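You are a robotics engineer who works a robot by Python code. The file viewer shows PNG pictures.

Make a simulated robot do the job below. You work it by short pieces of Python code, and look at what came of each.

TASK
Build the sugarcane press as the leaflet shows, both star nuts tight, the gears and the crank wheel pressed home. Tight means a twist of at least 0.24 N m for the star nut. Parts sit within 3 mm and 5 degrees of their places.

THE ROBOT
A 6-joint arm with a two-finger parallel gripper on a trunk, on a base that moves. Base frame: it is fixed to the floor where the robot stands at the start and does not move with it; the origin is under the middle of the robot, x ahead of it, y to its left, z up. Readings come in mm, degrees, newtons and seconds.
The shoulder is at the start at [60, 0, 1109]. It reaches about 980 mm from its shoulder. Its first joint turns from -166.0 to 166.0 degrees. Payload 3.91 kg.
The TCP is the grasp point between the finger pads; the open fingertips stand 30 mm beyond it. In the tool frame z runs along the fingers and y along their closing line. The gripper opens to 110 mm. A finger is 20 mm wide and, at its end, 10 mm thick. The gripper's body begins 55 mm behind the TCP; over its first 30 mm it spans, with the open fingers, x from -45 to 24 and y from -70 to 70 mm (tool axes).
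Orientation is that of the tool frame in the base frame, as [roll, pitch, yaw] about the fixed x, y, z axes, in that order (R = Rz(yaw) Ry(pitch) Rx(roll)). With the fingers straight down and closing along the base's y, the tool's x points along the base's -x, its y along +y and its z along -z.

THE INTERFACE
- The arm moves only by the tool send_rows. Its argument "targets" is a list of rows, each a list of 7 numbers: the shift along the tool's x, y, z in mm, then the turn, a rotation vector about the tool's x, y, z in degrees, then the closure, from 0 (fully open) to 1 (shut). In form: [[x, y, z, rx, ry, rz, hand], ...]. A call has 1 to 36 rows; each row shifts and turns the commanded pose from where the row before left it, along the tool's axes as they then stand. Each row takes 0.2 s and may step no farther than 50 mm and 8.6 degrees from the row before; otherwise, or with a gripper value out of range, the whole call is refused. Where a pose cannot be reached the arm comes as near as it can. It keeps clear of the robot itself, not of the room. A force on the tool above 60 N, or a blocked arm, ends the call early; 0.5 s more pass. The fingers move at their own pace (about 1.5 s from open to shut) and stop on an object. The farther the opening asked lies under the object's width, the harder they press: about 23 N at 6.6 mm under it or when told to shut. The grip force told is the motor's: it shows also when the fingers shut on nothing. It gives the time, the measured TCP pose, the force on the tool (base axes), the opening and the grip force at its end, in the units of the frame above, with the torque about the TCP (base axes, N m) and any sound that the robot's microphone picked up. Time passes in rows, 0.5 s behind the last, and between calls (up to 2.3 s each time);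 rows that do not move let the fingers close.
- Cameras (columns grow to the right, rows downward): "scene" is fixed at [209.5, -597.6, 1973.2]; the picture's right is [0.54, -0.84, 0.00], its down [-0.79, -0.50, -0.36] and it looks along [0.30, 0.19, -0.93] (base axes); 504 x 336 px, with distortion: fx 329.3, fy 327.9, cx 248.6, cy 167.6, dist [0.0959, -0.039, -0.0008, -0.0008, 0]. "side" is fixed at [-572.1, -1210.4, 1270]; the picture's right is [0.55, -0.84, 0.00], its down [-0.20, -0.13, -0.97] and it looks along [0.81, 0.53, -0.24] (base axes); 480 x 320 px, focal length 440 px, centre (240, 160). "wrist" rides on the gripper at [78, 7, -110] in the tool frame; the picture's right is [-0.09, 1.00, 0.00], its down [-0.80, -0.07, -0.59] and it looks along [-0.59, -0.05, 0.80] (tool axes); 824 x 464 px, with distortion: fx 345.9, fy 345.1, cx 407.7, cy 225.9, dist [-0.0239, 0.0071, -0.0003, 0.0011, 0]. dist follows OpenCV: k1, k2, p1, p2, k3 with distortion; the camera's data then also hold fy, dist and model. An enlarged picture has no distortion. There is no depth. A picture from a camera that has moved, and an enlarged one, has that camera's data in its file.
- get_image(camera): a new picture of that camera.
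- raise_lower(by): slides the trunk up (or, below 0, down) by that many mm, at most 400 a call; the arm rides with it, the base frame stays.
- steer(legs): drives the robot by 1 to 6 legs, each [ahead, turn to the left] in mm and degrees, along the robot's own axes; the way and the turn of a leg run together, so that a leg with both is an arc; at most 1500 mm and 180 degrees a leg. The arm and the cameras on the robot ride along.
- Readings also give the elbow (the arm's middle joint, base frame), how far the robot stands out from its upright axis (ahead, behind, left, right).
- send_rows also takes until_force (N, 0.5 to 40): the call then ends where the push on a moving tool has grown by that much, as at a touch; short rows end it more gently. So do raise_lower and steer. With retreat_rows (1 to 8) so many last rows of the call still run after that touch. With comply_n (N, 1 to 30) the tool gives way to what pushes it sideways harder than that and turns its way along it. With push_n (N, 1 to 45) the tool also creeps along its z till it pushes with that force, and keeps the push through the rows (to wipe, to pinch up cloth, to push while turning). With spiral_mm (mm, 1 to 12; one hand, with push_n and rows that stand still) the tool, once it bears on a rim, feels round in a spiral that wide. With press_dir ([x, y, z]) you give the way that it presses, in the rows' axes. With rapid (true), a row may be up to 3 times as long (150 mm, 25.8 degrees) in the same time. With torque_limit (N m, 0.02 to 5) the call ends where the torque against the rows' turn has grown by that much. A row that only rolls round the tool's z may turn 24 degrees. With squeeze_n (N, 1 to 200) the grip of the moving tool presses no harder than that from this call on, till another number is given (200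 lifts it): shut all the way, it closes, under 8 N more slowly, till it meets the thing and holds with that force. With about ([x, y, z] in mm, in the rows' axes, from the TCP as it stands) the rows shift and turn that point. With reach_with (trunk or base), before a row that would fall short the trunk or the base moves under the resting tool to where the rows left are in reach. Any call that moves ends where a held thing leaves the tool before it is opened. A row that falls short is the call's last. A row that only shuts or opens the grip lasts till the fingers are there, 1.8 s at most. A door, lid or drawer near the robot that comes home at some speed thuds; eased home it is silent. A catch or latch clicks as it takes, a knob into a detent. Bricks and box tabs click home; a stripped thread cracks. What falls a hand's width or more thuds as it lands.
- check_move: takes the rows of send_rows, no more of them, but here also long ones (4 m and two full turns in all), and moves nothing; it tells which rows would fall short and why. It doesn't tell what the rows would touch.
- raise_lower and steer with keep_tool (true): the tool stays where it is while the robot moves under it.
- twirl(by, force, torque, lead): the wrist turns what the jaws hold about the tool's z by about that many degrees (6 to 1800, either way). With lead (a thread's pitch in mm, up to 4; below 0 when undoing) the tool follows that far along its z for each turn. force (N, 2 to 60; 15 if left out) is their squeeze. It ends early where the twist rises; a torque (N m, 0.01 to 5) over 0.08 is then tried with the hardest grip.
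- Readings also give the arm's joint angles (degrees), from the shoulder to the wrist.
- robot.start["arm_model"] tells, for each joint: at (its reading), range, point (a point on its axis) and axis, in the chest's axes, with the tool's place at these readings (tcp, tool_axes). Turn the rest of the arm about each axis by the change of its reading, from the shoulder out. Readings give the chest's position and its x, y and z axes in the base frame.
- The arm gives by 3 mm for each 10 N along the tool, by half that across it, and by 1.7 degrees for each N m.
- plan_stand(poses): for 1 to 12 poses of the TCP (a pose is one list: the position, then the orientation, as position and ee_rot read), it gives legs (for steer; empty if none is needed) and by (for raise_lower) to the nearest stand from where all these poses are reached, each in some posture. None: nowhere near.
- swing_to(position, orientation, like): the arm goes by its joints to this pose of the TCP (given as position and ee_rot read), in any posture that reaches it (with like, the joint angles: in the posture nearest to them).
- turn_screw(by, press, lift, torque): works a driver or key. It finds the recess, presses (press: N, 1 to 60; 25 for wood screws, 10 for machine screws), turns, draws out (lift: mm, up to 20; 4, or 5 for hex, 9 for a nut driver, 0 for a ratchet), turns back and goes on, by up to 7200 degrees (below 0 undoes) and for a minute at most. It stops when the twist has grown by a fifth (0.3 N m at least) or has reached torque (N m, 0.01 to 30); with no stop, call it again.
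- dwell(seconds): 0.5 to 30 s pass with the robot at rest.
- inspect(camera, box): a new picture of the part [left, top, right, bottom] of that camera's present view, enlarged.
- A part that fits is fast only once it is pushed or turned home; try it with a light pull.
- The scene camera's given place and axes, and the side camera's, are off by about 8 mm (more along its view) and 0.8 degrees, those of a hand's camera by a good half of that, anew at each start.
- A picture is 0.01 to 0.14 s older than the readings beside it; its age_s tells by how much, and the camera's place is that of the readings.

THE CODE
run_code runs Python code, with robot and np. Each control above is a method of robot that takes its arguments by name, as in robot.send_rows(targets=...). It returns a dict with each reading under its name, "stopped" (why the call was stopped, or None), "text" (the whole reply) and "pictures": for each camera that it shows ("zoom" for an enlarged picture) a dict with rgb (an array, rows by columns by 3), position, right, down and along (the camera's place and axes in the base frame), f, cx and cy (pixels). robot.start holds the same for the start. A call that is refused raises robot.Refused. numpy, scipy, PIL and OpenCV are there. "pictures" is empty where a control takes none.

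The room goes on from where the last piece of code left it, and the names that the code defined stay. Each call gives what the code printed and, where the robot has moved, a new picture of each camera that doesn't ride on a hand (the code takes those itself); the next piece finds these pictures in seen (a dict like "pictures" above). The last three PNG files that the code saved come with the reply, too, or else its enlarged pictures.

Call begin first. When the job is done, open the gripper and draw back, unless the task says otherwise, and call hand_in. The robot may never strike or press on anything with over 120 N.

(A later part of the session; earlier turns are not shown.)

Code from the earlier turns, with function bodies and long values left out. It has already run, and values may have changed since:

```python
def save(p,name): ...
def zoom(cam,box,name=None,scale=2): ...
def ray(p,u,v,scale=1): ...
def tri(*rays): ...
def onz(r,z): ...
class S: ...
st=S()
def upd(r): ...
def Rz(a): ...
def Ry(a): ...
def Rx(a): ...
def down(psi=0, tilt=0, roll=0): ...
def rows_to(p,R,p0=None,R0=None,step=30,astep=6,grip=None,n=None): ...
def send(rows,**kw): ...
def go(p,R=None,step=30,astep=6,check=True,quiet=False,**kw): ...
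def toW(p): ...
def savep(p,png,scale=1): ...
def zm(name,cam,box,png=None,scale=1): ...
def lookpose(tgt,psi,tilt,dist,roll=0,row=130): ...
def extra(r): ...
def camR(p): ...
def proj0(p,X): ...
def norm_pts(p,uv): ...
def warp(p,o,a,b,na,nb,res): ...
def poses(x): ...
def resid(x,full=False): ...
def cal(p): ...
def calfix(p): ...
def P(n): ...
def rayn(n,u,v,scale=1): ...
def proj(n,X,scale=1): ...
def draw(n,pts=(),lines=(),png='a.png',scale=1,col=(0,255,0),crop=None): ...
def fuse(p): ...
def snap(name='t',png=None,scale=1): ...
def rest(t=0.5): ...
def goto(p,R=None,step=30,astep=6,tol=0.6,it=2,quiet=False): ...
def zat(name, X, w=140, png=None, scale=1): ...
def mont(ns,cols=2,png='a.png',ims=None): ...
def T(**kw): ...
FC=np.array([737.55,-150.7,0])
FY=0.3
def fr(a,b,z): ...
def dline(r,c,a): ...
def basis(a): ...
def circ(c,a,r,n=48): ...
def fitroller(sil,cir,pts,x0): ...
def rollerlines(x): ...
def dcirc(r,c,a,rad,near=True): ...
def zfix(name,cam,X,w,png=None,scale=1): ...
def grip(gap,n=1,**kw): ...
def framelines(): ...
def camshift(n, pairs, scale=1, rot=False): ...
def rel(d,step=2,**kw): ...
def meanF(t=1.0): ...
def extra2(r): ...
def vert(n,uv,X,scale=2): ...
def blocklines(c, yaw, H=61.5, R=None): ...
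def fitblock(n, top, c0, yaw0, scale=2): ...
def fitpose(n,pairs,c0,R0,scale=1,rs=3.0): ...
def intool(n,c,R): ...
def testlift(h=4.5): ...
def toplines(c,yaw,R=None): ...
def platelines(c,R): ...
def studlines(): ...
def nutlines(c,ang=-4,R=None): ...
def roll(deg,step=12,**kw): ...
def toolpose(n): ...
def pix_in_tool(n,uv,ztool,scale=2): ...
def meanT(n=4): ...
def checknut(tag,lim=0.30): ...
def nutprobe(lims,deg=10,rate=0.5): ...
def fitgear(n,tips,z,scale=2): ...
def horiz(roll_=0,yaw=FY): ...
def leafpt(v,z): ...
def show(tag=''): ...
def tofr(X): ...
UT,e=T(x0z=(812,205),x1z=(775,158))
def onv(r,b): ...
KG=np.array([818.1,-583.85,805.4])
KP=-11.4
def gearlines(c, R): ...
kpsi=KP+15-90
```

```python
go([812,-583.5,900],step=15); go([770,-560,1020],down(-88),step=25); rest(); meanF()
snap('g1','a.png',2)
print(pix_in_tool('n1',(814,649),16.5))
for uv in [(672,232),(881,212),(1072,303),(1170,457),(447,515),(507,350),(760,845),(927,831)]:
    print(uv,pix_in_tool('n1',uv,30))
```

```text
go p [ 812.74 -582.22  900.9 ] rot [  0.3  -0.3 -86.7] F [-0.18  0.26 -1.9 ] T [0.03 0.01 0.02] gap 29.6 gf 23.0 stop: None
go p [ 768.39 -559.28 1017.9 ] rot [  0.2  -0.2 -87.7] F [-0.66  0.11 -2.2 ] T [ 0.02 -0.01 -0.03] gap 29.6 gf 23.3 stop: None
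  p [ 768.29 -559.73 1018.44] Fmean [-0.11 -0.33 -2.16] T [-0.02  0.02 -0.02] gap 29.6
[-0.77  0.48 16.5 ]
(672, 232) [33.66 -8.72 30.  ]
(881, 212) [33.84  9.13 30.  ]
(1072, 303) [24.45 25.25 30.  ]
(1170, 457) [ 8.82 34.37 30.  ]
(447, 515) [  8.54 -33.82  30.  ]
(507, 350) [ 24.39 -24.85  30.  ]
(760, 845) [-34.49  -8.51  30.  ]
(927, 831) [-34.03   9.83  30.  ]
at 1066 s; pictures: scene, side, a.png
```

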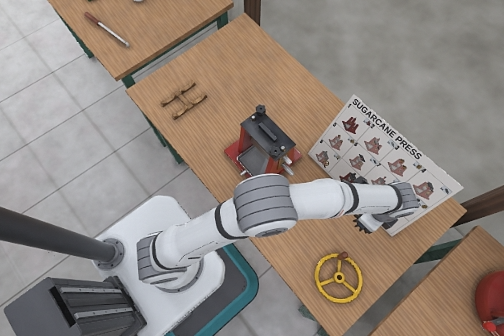

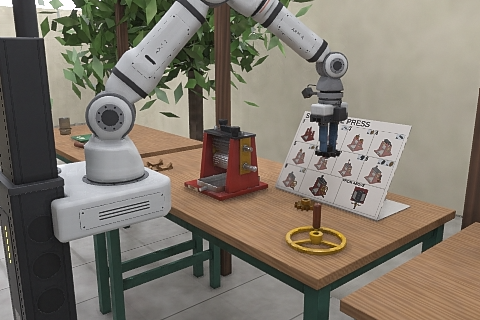

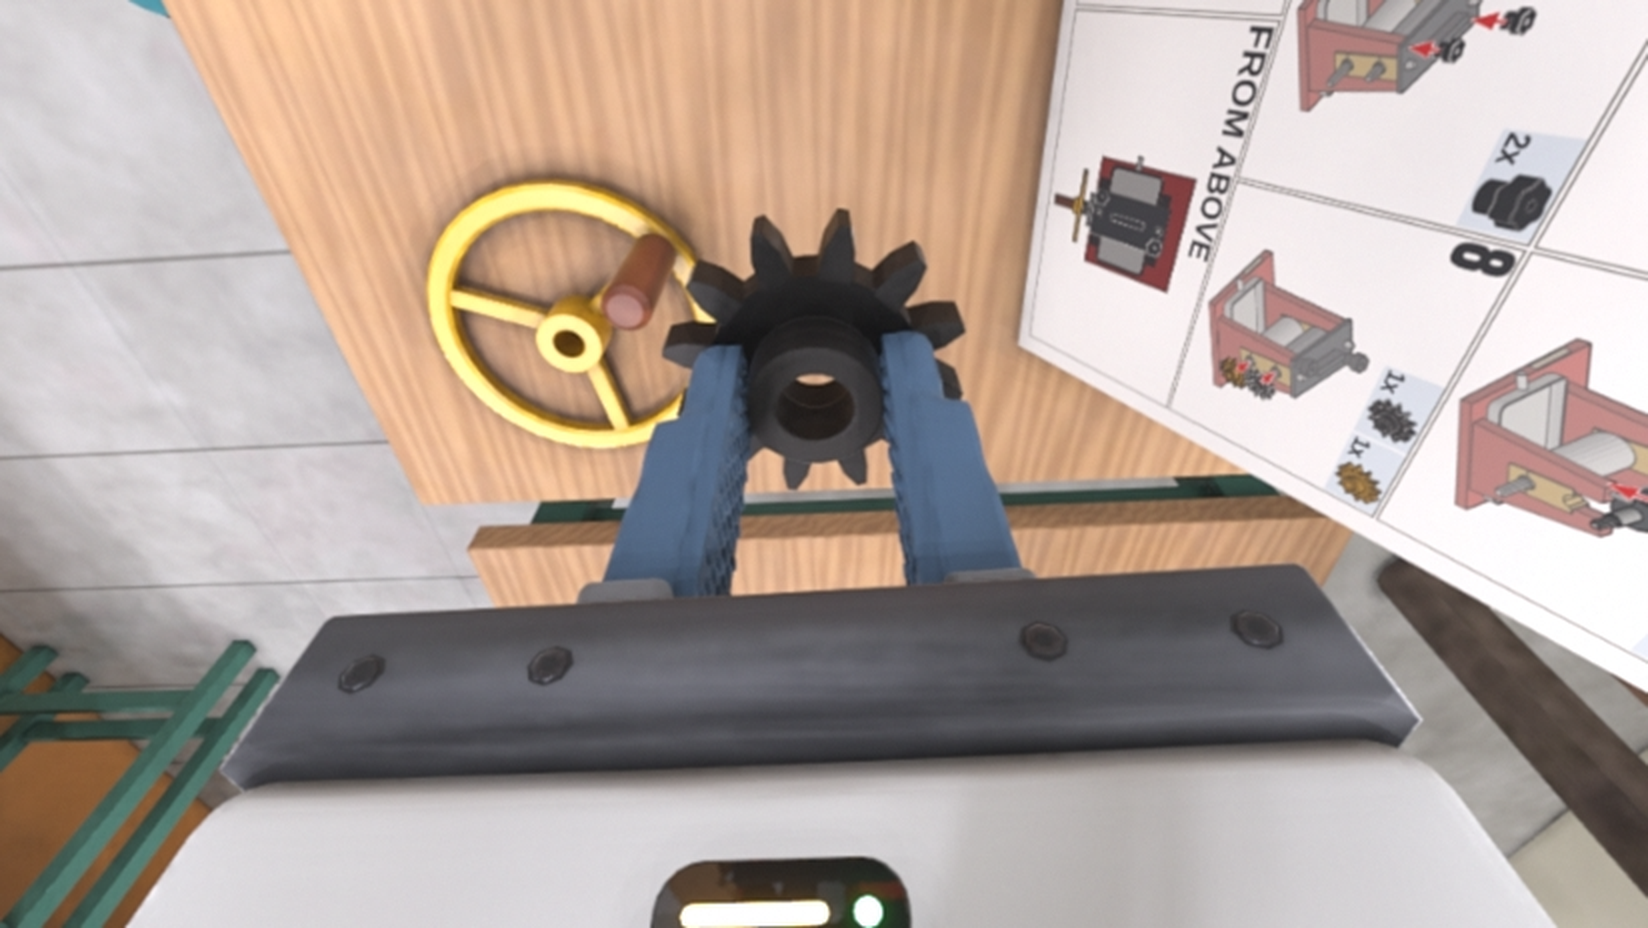

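```python
go([738,-430,1020],down(-90),step=25)
go([738,-400,1000],horiz(),step=25,astep=4); rest(); meanF()
print(st.last['joints'] if 'joints' in st.last else [k for k in st.last])
snap('g2','a.png',2)
```

```text
go p [ 738.4  -429.37 1020.3 ] rot [ -0.9  -0.  -90.2] F [ 0.23  0.28 -2.1 ] T [-0.02  0.    0.03] gap 29.6 gf 22.7 stop: None
go p [ 739.35 -401.69 1001.  ] rot [-0.21 -0.45  0.  ] F [ 0.07  0.44 -1.9 ] T [-0.08  0.03  0.  ] gap 29.6 gf 22.4 stop: None
  p [ 739.62 -401.83 1000.26] Fmean [ 0.16 -0.05 -1.89] T [-0.06  0.01 -0.02] gap 29.6
['stopped', 'text', 'clock', 'position', 'ee_rot', 'ft_force', 'mean force', 'wrist_torque', 'finger_gap', 'gripper_force', 'joint angles', 'elbow', 'trunk travel left (down, up)', 'robot x, y, heading', 'stands out', 'chest position', 'chest axes', 'pictures']
at 1074 s; pictures: scene, side, a.png
```

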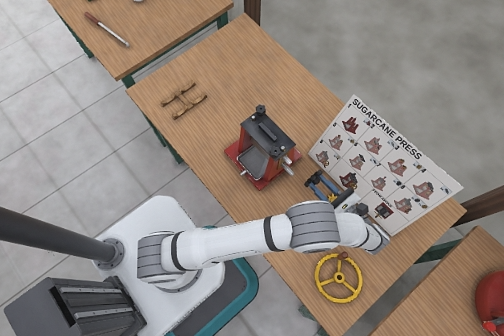

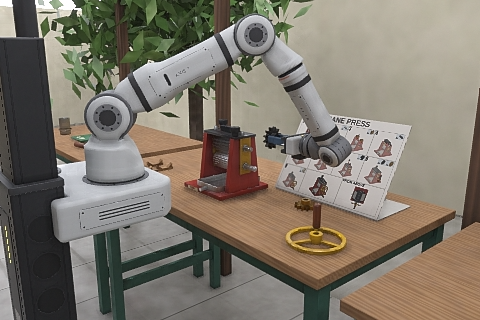

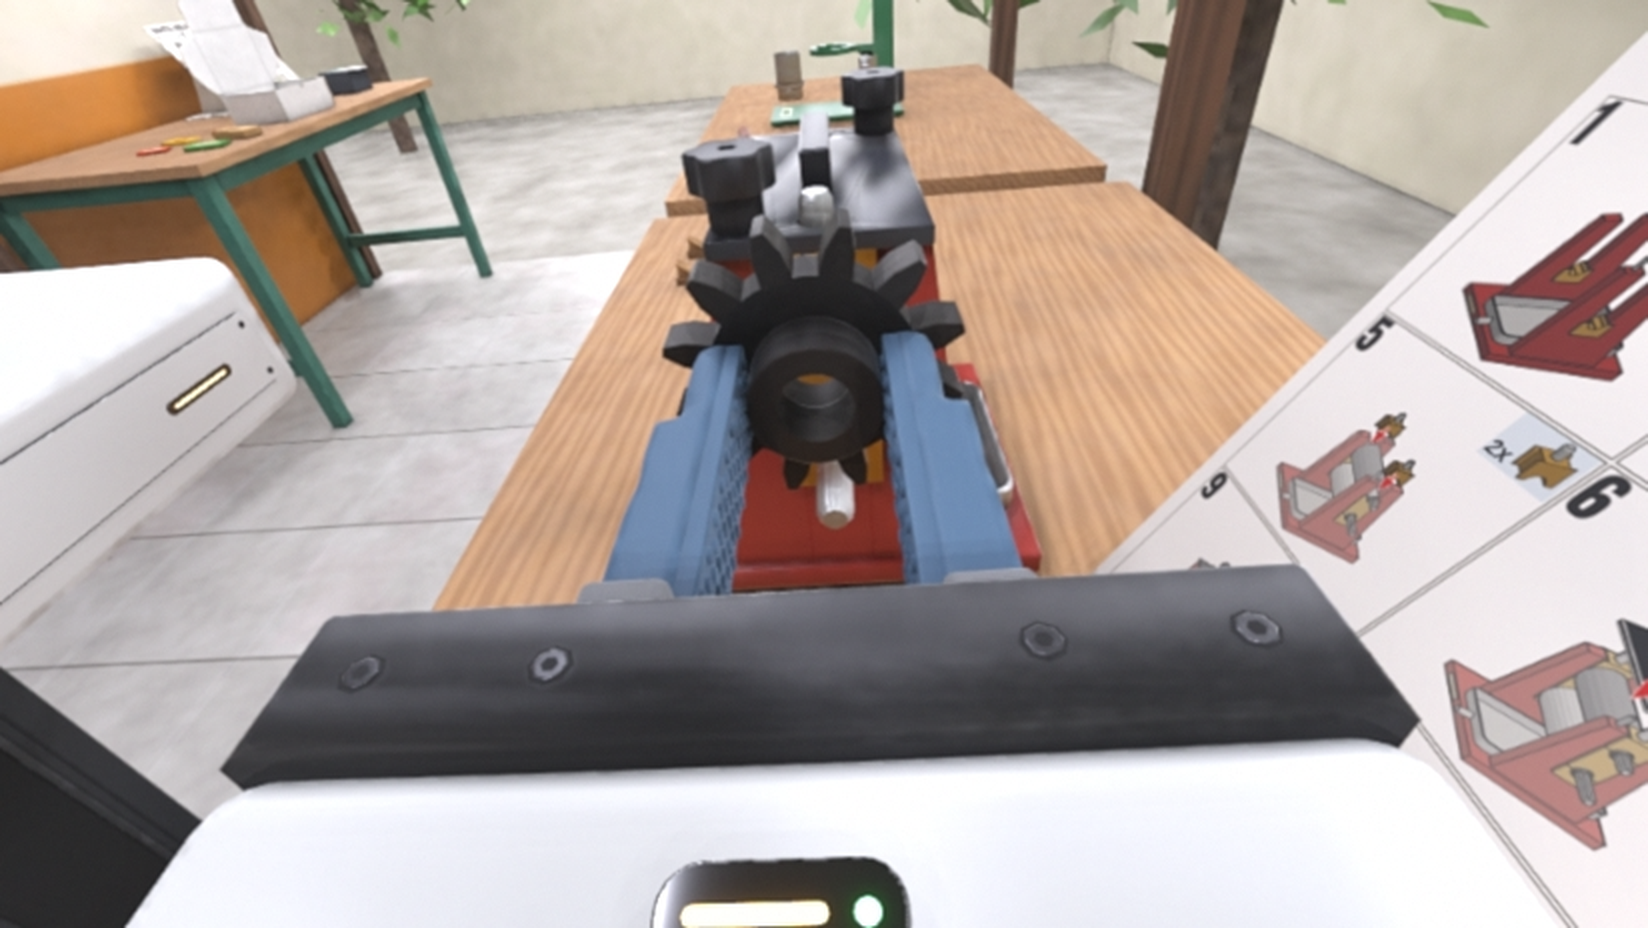

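```python
GO=np.array([-0.77,0.48,0.])
def tcp_for(a,b,z,R=None,front=41.5,off=None):
    R=horiz() if R is None else R; off=GO if off is None else off
    return fr(a,b,z)-R@(off+[0,0,front])
goto(tcp_for(0,-225,945.3),horiz(),step=20)
print(st.last['joint angles'])
zat('g3',fr(0,-122,945),200)
ax=Rz(FY)@[0,1.,0]
draw('g3',pts=[fr(0,-122,944.5)],lines=[circ(fr(0,-119,944.5),ax,7.65),circ(fr(0,-92,944.5),ax,7.65)],scale=2,png='a.png')
```

```text
at p [ 736.69 -417.44  946.27] rot [-0.28  0.15 -0.02] F [ 0.18 -0.57 -2.3 ] T [-0.07 -0.01  0.01] gap 29.6 gf 23.5 stop: None
[34.6, 63.3, 0.0, 88.2, 58.1, 105.8, 24.0]
at 1078 s; pictures: scene, side, a.png
```

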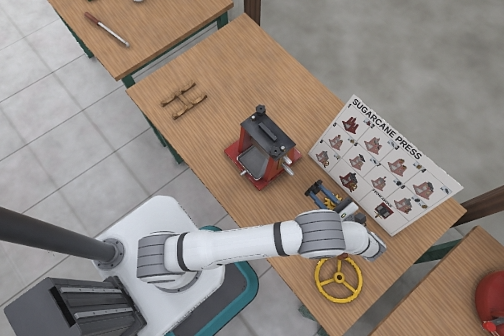

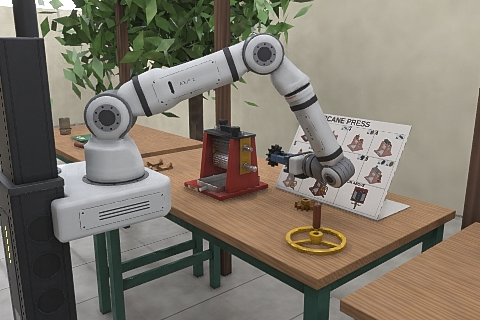

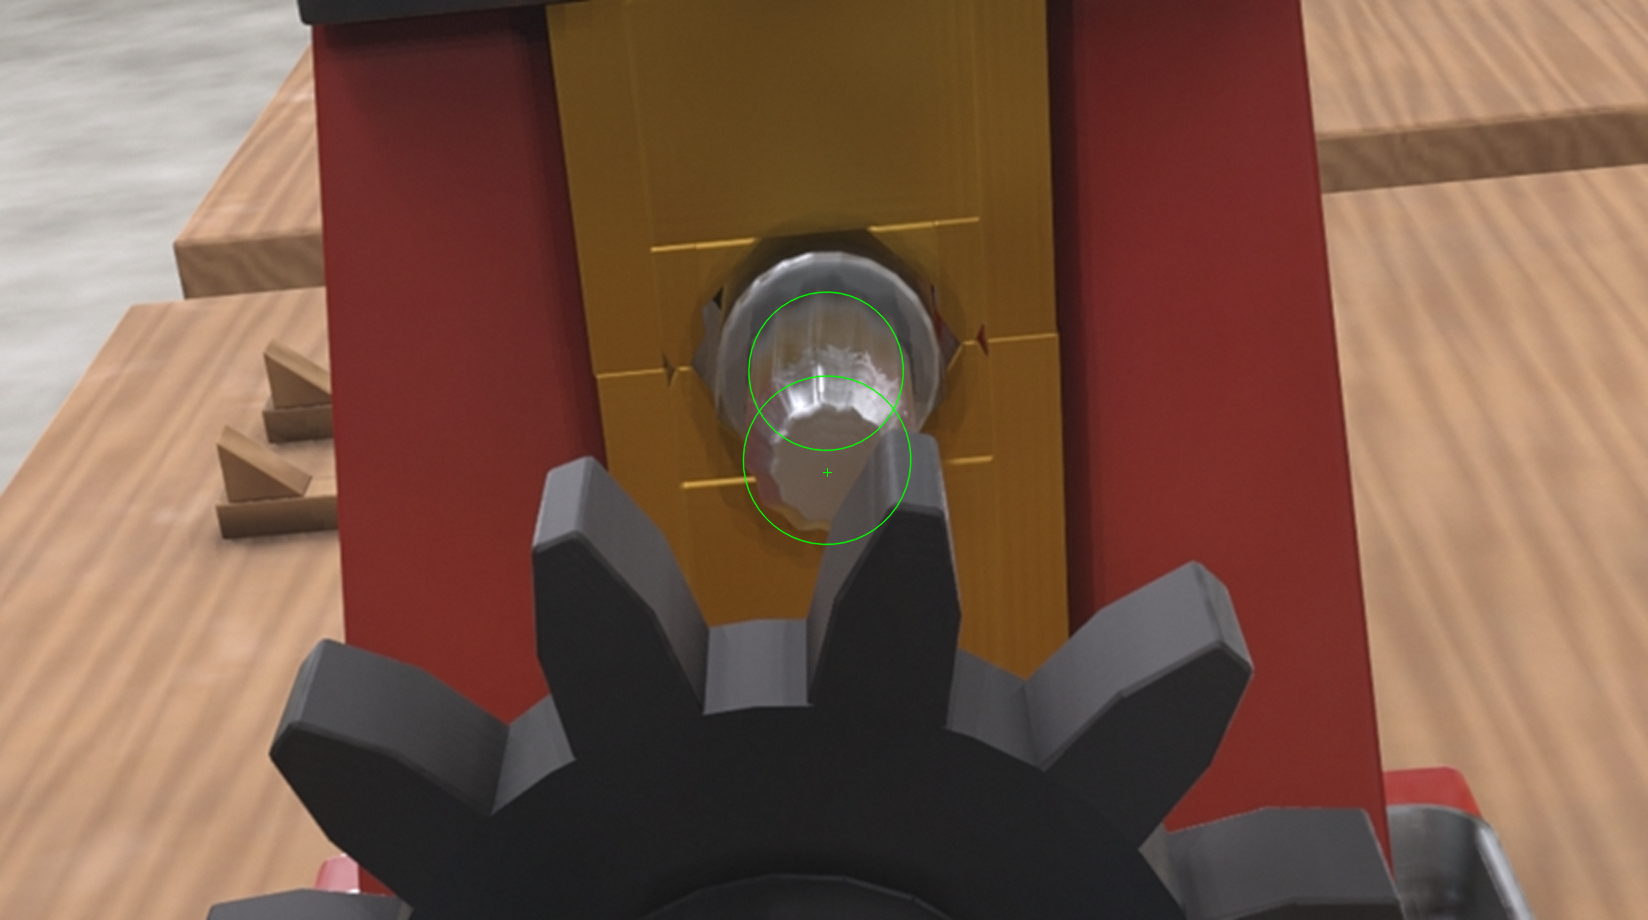

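```python
goto(tcp_for(0.2,-150,945.1),horiz(),step=15)
goto(tcp_for(0.2,-128,945.1),horiz(),step=8)
F0=meanF()
def front_b(front=41.5,off=None):
    off=GO if off is None else off
    return tofr(st.p+st.R@(off+[0,0,front]))
print('front',front_b())
snap('g4','a.png',2)
for k in range(3):
    r=rel(6*ax,step=1.5,until_force=4); meanF(0.5); print('front',front_b())
    if r['stopped']: print(r['text']); break
zat('g5',st.p+st.R@[5,0,35],300,'b.png',2)
```

```text
at p [ 736.97 -339.88  945.56] rot [0.25 0.15 0.02] F [ 0.79  0.14 -2.2 ] T [-0.05  0.    0.04] gap 29.6 gf 23.4 stop: None
at p [ 738.13 -320.49  946.65] rot [ 0.    0.08 -0.08] F [ 0.7   0.11 -1.9 ] T [-0.08 -0.    0.03] gap 29.6 gf 23.2 stop: None
  p [ 738.07 -320.5   946.64] Fmean [-0.38  0.16 -2.04] T [-0.08 -0.02  0.01] gap 29.6
front [   0.16 -128.31  945.85]
rel p [ 737.57 -313.45  947.9 ] rot [-0.05  0.19 -0.2 ] F [-0.46 -0.87 -2.  ] T [-0.07  0.01  0.02] gap 29.6 gf 22.7 stop: None
  p [ 738.64 -313.92  947.26] Fmean [ 0.18 -0.41 -2.1 ] T [-0.04  0.01  0.03] gap 29.6
front [   0.78 -121.73  946.48]
rel p [ 738.23 -308.75  945.7 ] rot [-0.14  0.14 -0.1 ] F [ 0.7 -2.3 -3.5] T [-0.19  0.01  0.01] gap 29.6 gf 23.5 stop: None
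  p [ 738.7  -310.11  945.97] Fmean [-0.24 -1.99 -4.23] T [-0.16 -0.01 -0.03] gap 29.6
front [   0.89 -117.92  945.05]
   >> stopped in row 5: the force on the tool changed by as much as was asked; the commanded pose now lies on the row's line, as far along as the tool got
rel p [ 737.06 -304.93  946.7 ] rot [-0.13  0.15 -0.2 ] F [ 1.76 -1.66 -3.  ] T [-0.11  0.04 -0.07] gap 29.6 gf 22.7 stop: stopped in row 5: the force on the tool changed by as much as was asked; the commanded pose now lies on the row's line, as far along as the tool got
  p [ 737.34 -305.39  946.23] Fmean [ 1.24 -1.52 -3.41] T [-0.14  0.01 -0.03] gap 29.6
front [  -0.37 -113.19  945.35]
clock: 1091.4
position: [615.7, -507.1, 946.7]
ee_rot: [-129.0, -89.8, 22.1]
ft_force: [1.2, -2.1, -3.0]
wrist_torque: [-0.09, 0.07, -0.07]
finger_gap: 29.6
gripper_force: 22.7
joint angles: [24.6, 59.3, 0.0, 100.3, 66.3, 98.4, 18.8]
elbow: [431.9, -595.4, 1282.6]
joints allow a turn about the tool's z of: [150.0, -190.0]
trunk travel left (down, up): [-534.0, 76.0]
robot x, y, heading: [101.3, -331.9, -17.3]
stands out: [596.0, 260.0, 263.0, 263.0]
chest position: [107.0, -332.4, 1109.2]
chest axes: [[0.9543, -0.2987, -0.0006], [0.2987, 0.9543, 0.0001], [0.0005, -0.0003, 1.0]]
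stopped in row 5: the force on the tool changed by as much as was asked; the commanded pose now lies on the row's line, as far along as the tool got
at 1092 s; pictures: scene, side, a.png, b.png
```

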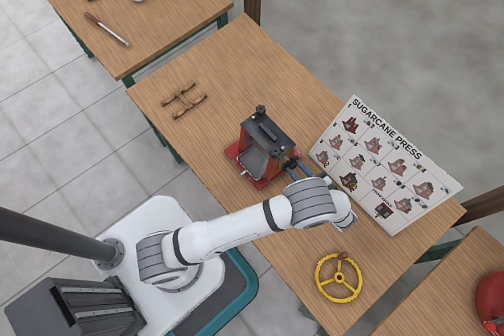

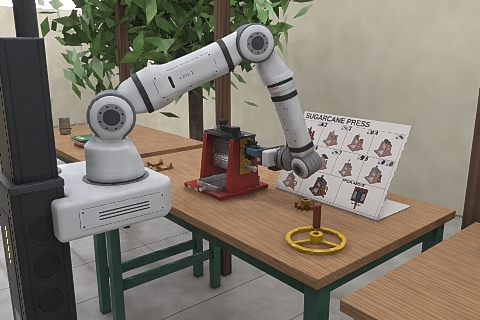

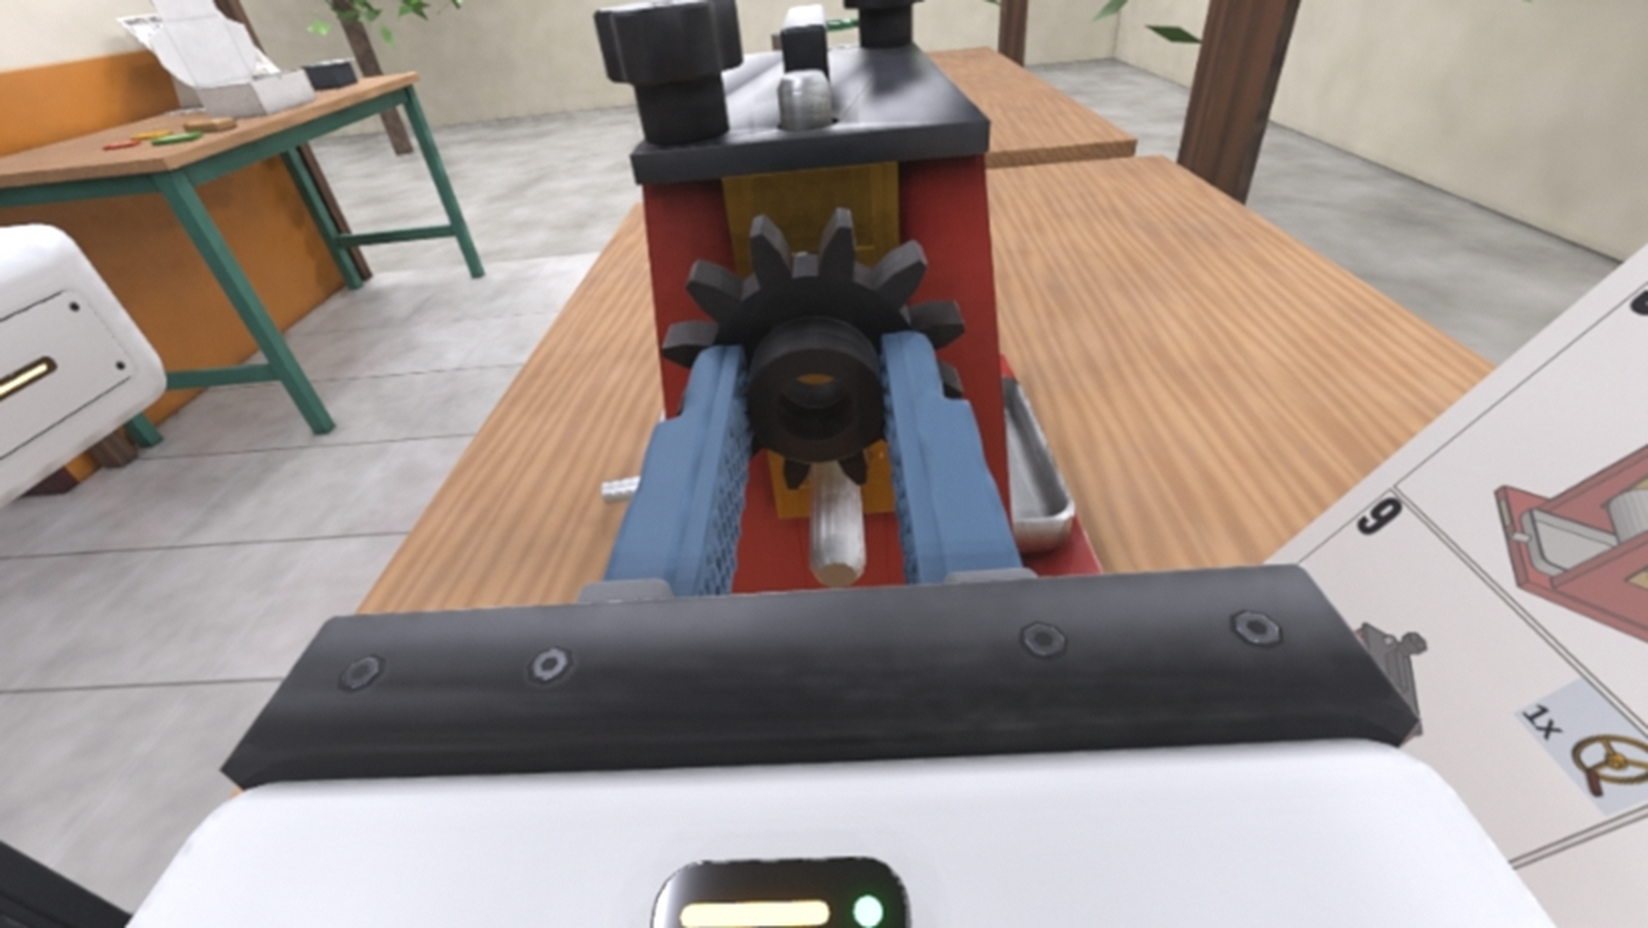

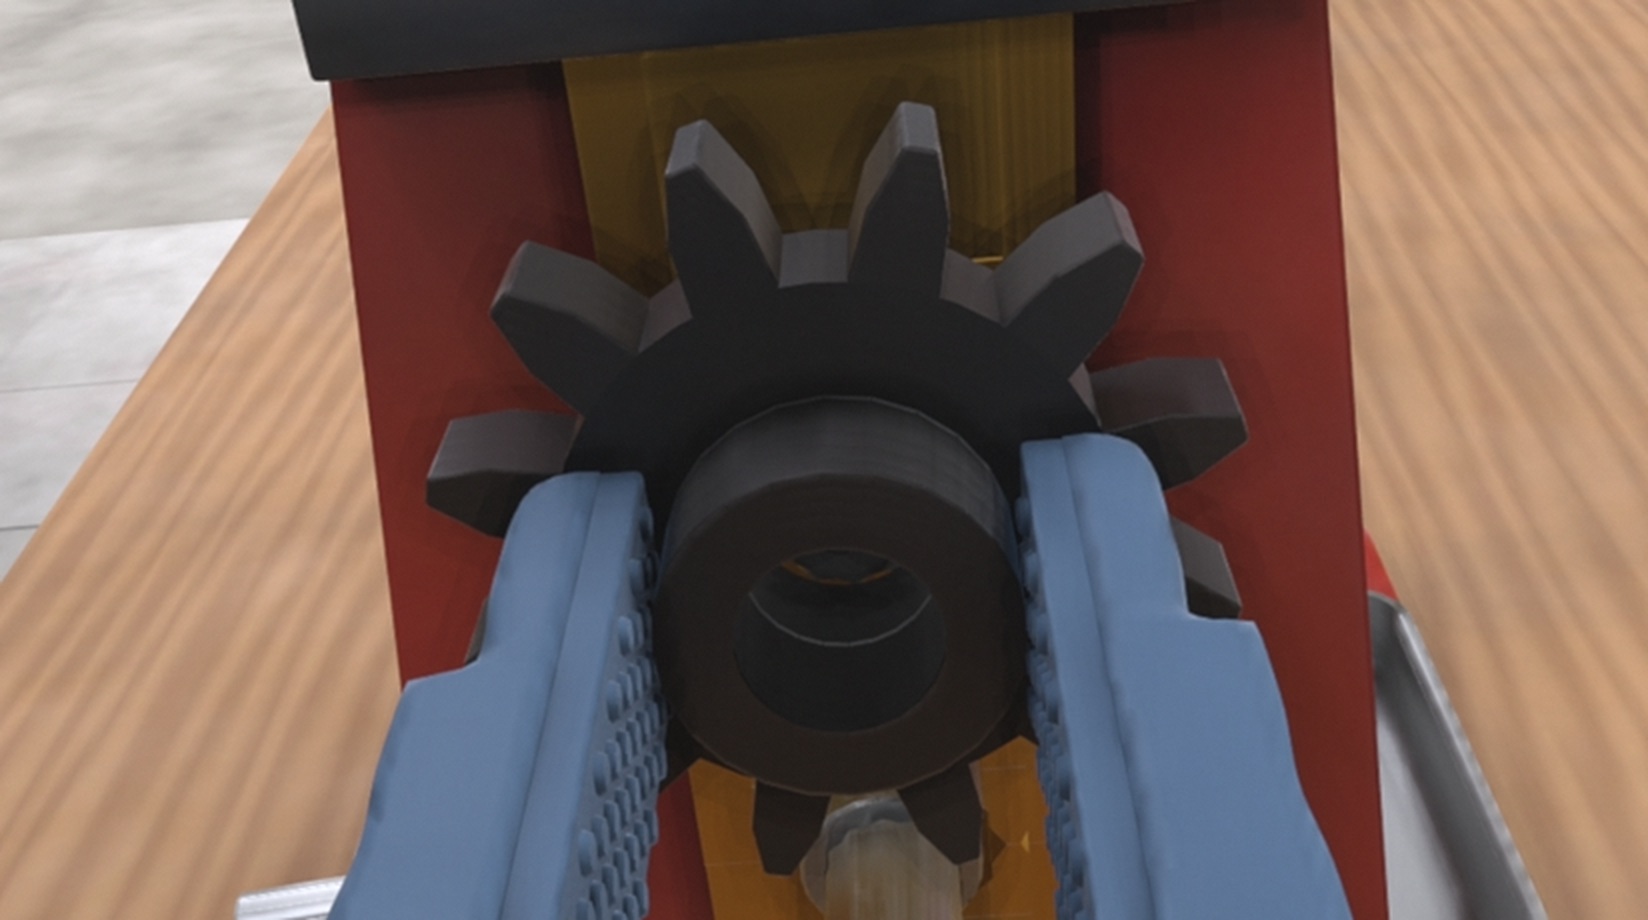

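```python
def mv(da=0,db=0,dz=0,step=1.5,**kw):
    # plain shift of the commanded pose, in the press's axes
    d=st.R.T@(Rz(FY)@np.array([da,db,dz],float)); n=max(1,int(np.ceil(np.linalg.norm(d)/step)))
    r=send([[*map(float,d/n),0,0,0,float(st.grip)]]*n,**kw)
    if r['stopped']: print('  STOP',r['stopped'][:60])
    print('  endF',st.F, [l for l in r['text'].split('\n') if 'sound' in l.lower() or 'heard' in l.lower()])
    return r
mv(0.4,0,-0.7); meanF(0.5); print('front',front_b())
for k in range(4):
    r=mv(0,5,0,until_force=6); meanF(0.5); print('front',front_b())
    if r['stopped']: break
zat('g5',st.p+st.R@[5,0,35],300,'b.png',2)
```

```text
endF [-0.49 -0.46 -2.9 ] []
  p [ 737.71 -305.48  946.41] Fmean [-0.1  -0.63 -2.66] T [-0.08  0.01  0.  ] gap 29.6
front [  -0.07 -113.28  945.56]
  endF [-0.33 -0.62 -3.  ] []
  p [ 738.76 -300.51  945.87] Fmean [-0.36 -0.1  -2.92] T [-0.11 -0.01  0.02] gap 29.6
front [   0.88 -108.32  945.01]
  endF [-1.22 -1.84 -4.5 ] []
  p [ 738.49 -295.51  945.23] Fmean [-1.06 -0.82 -3.37] T [-0.12 -0.01  0.02] gap 29.6
front [   0.68 -103.32  944.35]
  endF [ 0.34 -0.42 -2.8 ] []
  p [ 738.09 -290.98  944.89] Fmean [ 0.26 -0.27 -3.66] T [-0.13  0.   -0.02] gap 29.6
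front [  0.37 -98.78 944.03]
  endF [-0.45  0.8  -3.9 ] []
  p [ 738.05 -285.5   944.64] Fmean [-0.95  0.37 -3.8 ] T [-0.08  0.02  0.05] gap 29.6
front [  0.34 -93.3  943.82]
at 1099 s; pictures: scene, side, b.png
```

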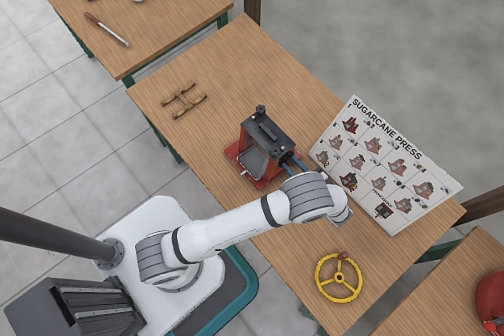

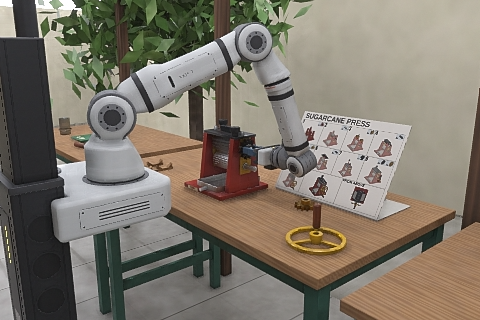

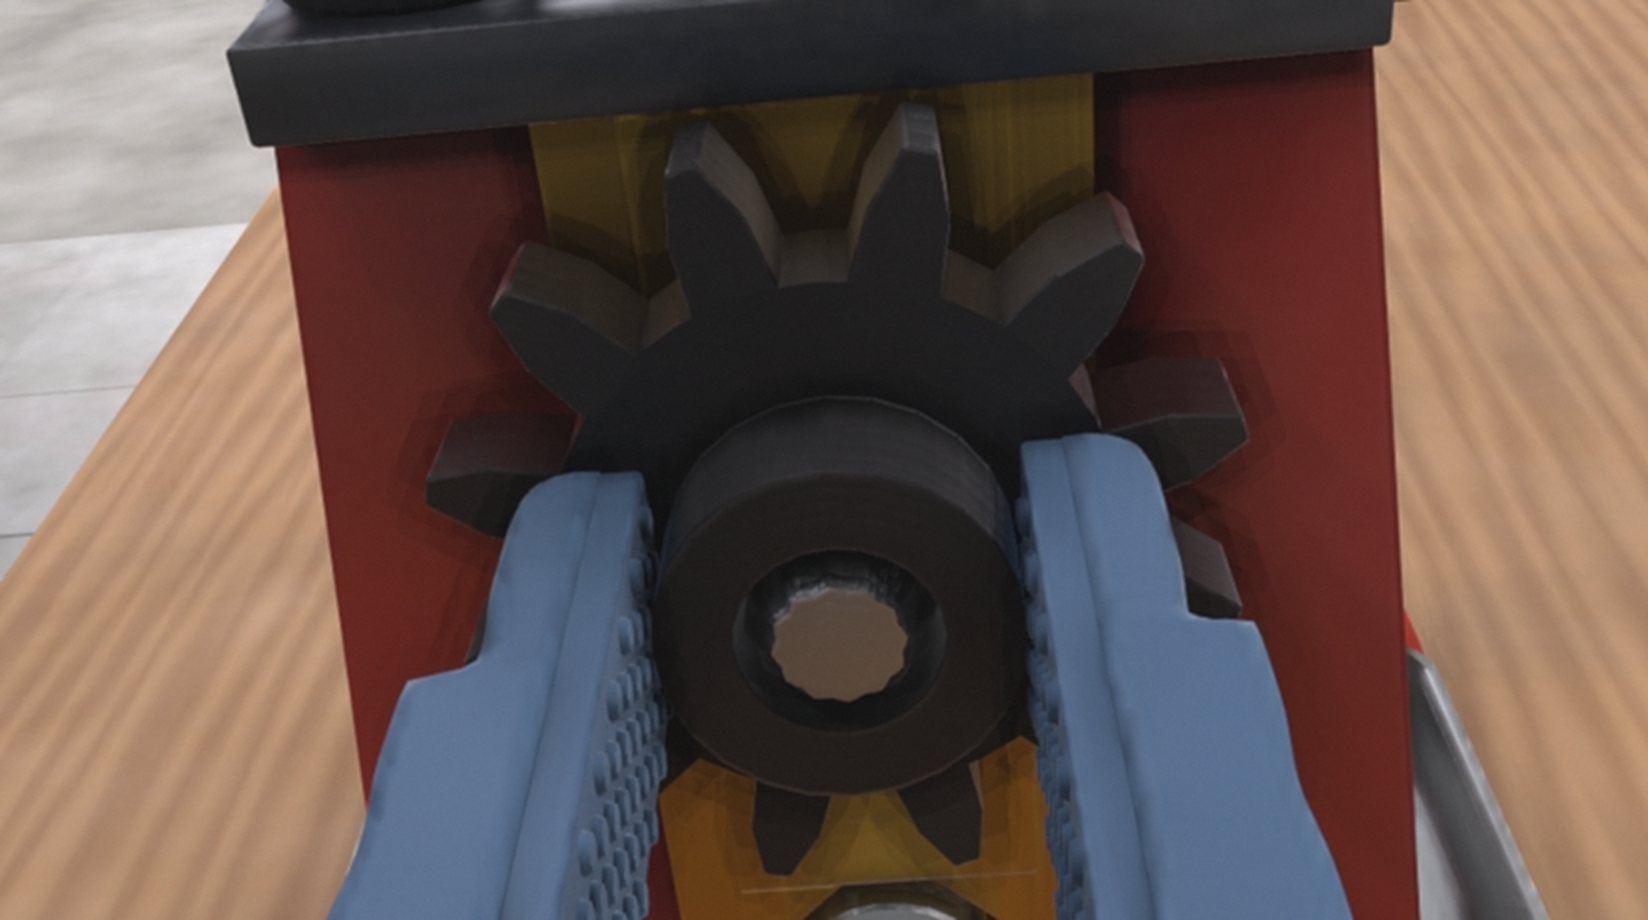

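```python
mv(-0.1,0,-0.4); meanF(0.5); print('front',front_b())
snap('g6')
r=mv(0,8,0,step=0.7,until_force=6); print(r['text']); meanF(0.5); print('front',front_b())
zat('g5',st.p+st.R@[5,0,35],300,'b.png',2)
```

```text
endF [-0.74  0.71 -3.3 ] []
  p [ 737.84 -285.54  944.6 ] Fmean [-0.89  0.31 -3.83] T [-0.11  0.01  0.01] gap 29.6
front [  0.04 -93.34 943.76]
   >> heard: snap | stopped in row 10: the force on the tool changed by as much as was asked; the commanded pose now lies on the row's line, as far along as the tool got
  STOP stopped in row 10: the force on the tool changed by as much 
  endF [ 1.08 -2.49 -3.4 ] ['heard: snap']
clock: 1102.7
position: [623.8, -485.4, 944.9]
ee_rot: [-57.3, -89.8, -49.5]
ft_force: [0.3, -2.7, -3.4]
wrist_torque: [-0.02, -0.03, -0.08]
finger_gap: 29.6
gripper_force: 23.4
joint angles: [22.3, 59.0, 0.0, 102.0, 68.4, 97.3, 17.8]
elbow: [444.4, -581.2, 1282.7]
joints allow a turn about the tool's z of: [150.0, -190.0]
trunk travel left (down, up): [-534.0, 76.0]
robot x, y, heading: [101.3, -331.9, -17.3]
stands out: [596.0, 260.0, 263.0, 263.0]
chest position: [106.9, -332.5, 1109.2]
chest axes: [[0.9543, -0.2988, -0.0006], [0.2988, 0.9543, 0.0002], [0.0005, -0.0004, 1.0]]
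heard: snap
stopped in row 10: the force on the tool changed by as much as was asked; the commanded pose now lies on the row's line, as far along as the tool got
  p [ 738.51 -283.37  945.06] Fmean [ 1.27 -2.02 -4.04] T [-0.01 -0.02 -0.07] gap 29.6
front [  0.84 -91.18 944.35]
at 1103 s; pictures: scene, side, b.png
```

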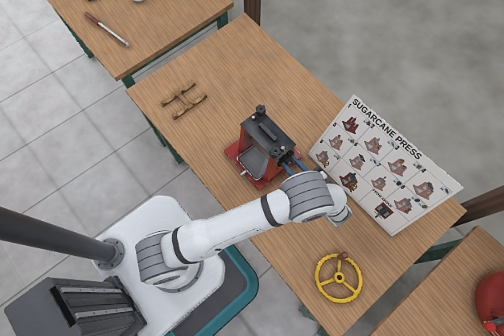

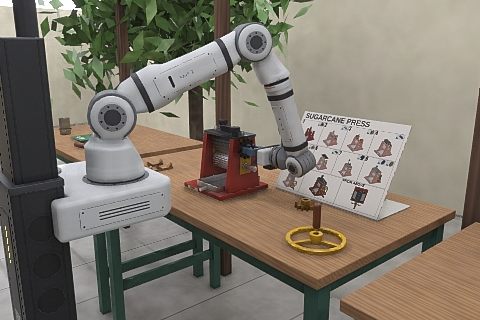

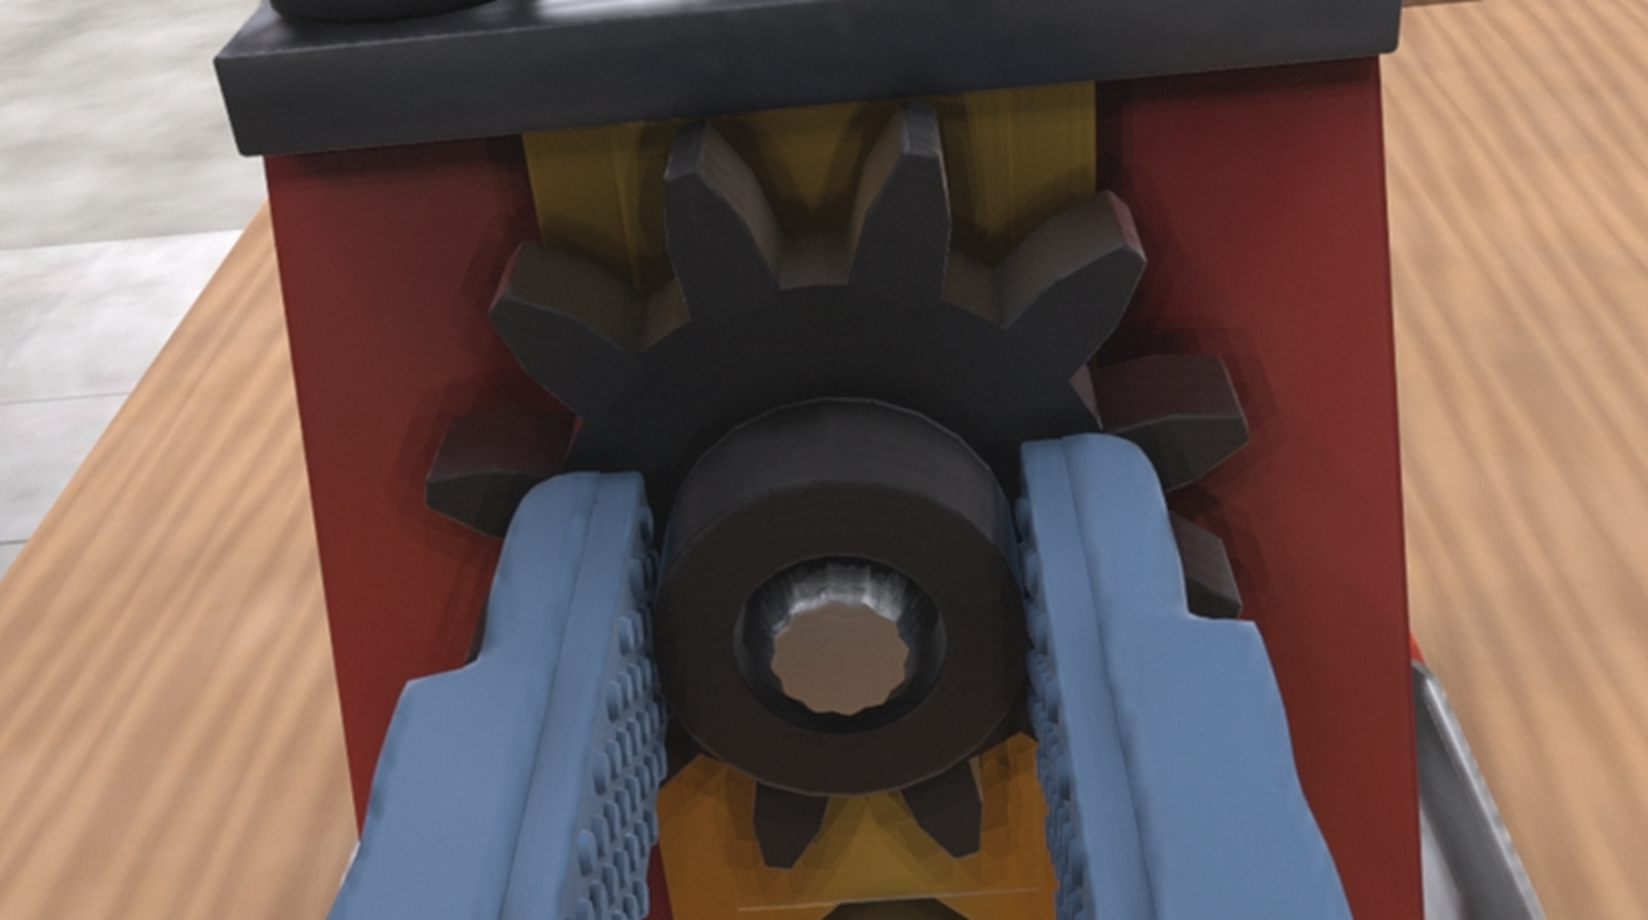

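```python
r=mv(0,3,0,step=0.7); meanF(0.5); print('front',front_b())
r=mv(0,-3.6,0,step=0.7); meanF(0.5); print('front',front_b())
r=mv(0,-1.6,0,step=0.6); meanF(0.5); print('front',front_b())
zat('g5',st.p+st.R@[5,0,35],300,'b.png',2)
r=mv(0,1.6,0,step=0.6); meanF(0.5); print('front',front_b())
```

```text
endF [-1.03 -6.9  -4.9 ] []
  p [ 738.46 -283.4   945.13] Fmean [ 0.36 -6.6  -3.92] T [-0.02 -0.04 -0.04] gap 29.6
front [  0.84 -91.2  944.42]
  endF [ 1.05  1.68 -3.3 ] []
  p [ 738.56 -283.42  945.09] Fmean [ 1.18  2.1  -3.2 ] T [ 0.01 -0.04 -0.09] gap 29.6
front [  0.96 -91.23 944.36]
  endF [-0.79  3.63 -3.6 ] []
  p [ 738.64 -283.47  945.07] Fmean [-0.6   3.09 -2.92] T [-0.02  0.   -0.04] gap 29.6
front [  0.96 -91.27 944.34]
  endF [ 1.56  2.78 -3.6 ] []
  p [ 738.57 -283.53  945.04] Fmean [ 1.11  2.11 -3.  ] T [-0.01 -0.   -0.02] gap 29.6
front [  0.9  -91.33 944.3 ]
at 1109 s; pictures: scene, side, b.png
```

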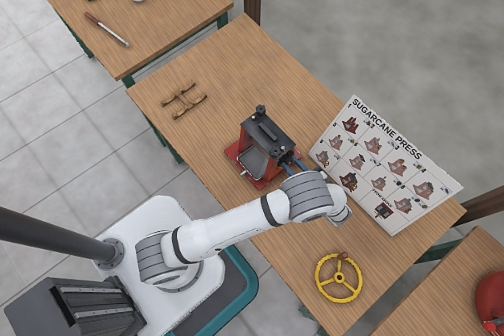

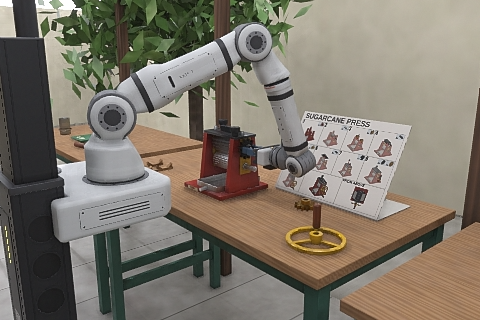

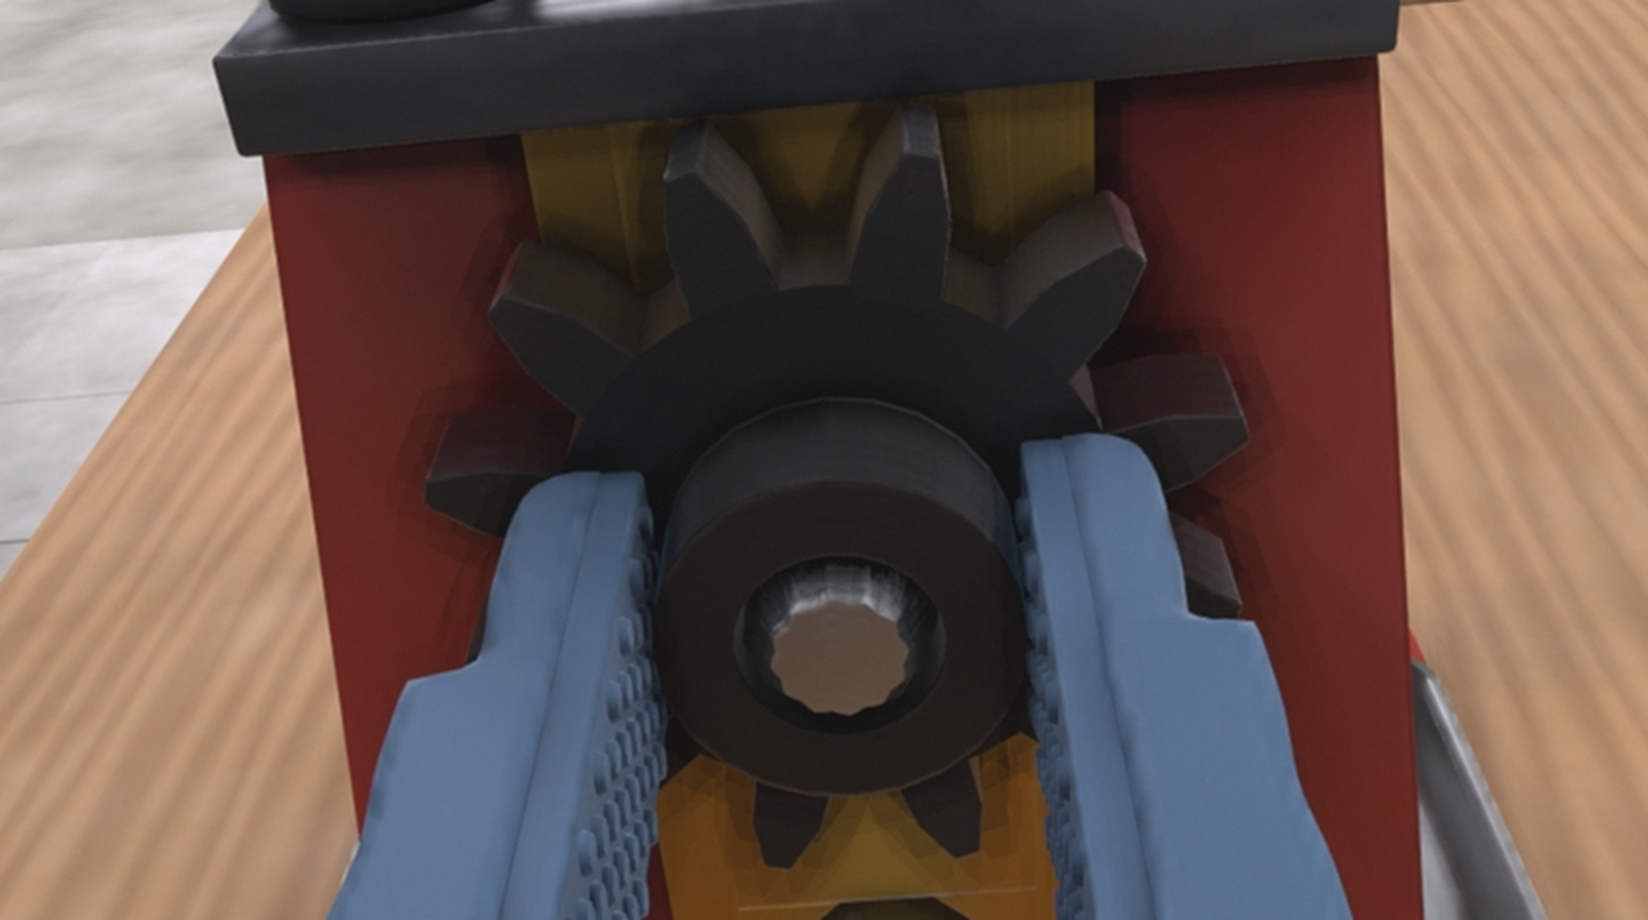

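```python
r=mv(0,-2.5,0,step=0.7); meanF(0.5); print('front',front_b())
r=mv(0,3.2,0,step=0.8); meanF(0.5); print('front',front_b())
grip(46); meanF(0.5)
mv(0,-45,0,step=8); rest(); show()
zat('g7',fr(0,-105,925),300,'b.png',2)
```

```text
endF [-0.7   5.02 -3.5 ] []
  p [ 738.51 -284.29  944.72] Fmean [ 0.48  3.82 -3.51] T [-0.02  0.04 -0.07] gap 29.6
front [  0.91 -92.09 943.98]
  endF [ 1.62 -0.86 -2.5 ] []
  p [ 738.44 -284.21  944.74] Fmean [ 1.39 -1.75 -3.48] T [-0.03  0.01 -0.05] gap 29.6
front [  0.87 -92.01 944.  ]
   >> mean force: [-0.66, -1.37, -1.35]
grip p [ 738.36 -283.2   946.  ] rot [0.05 0.09 0.3 ] F [ 0.11 -2.06  0.2 ] T [ 0.01 -0.05 -0.03] gap 45.7 gf 0.0 stop: None
  p [ 738.25 -284.15  945.85] Fmean [ 0.47 -1.08  0.48] T [-0.02 -0.02 -0.05] gap 45.7
  endF [-0.23 -0.28 -0.2 ] []
 p [ 737.3  -327.64  946.1 ] rot [-0.04  0.13  0.3 ] F [-0.2   0.67 -0.8 ] T [ 0.03 -0.    0.02] gap 45.7 gf 0.0 stop: None
at 1115 s; pictures: scene, side, b.png
```

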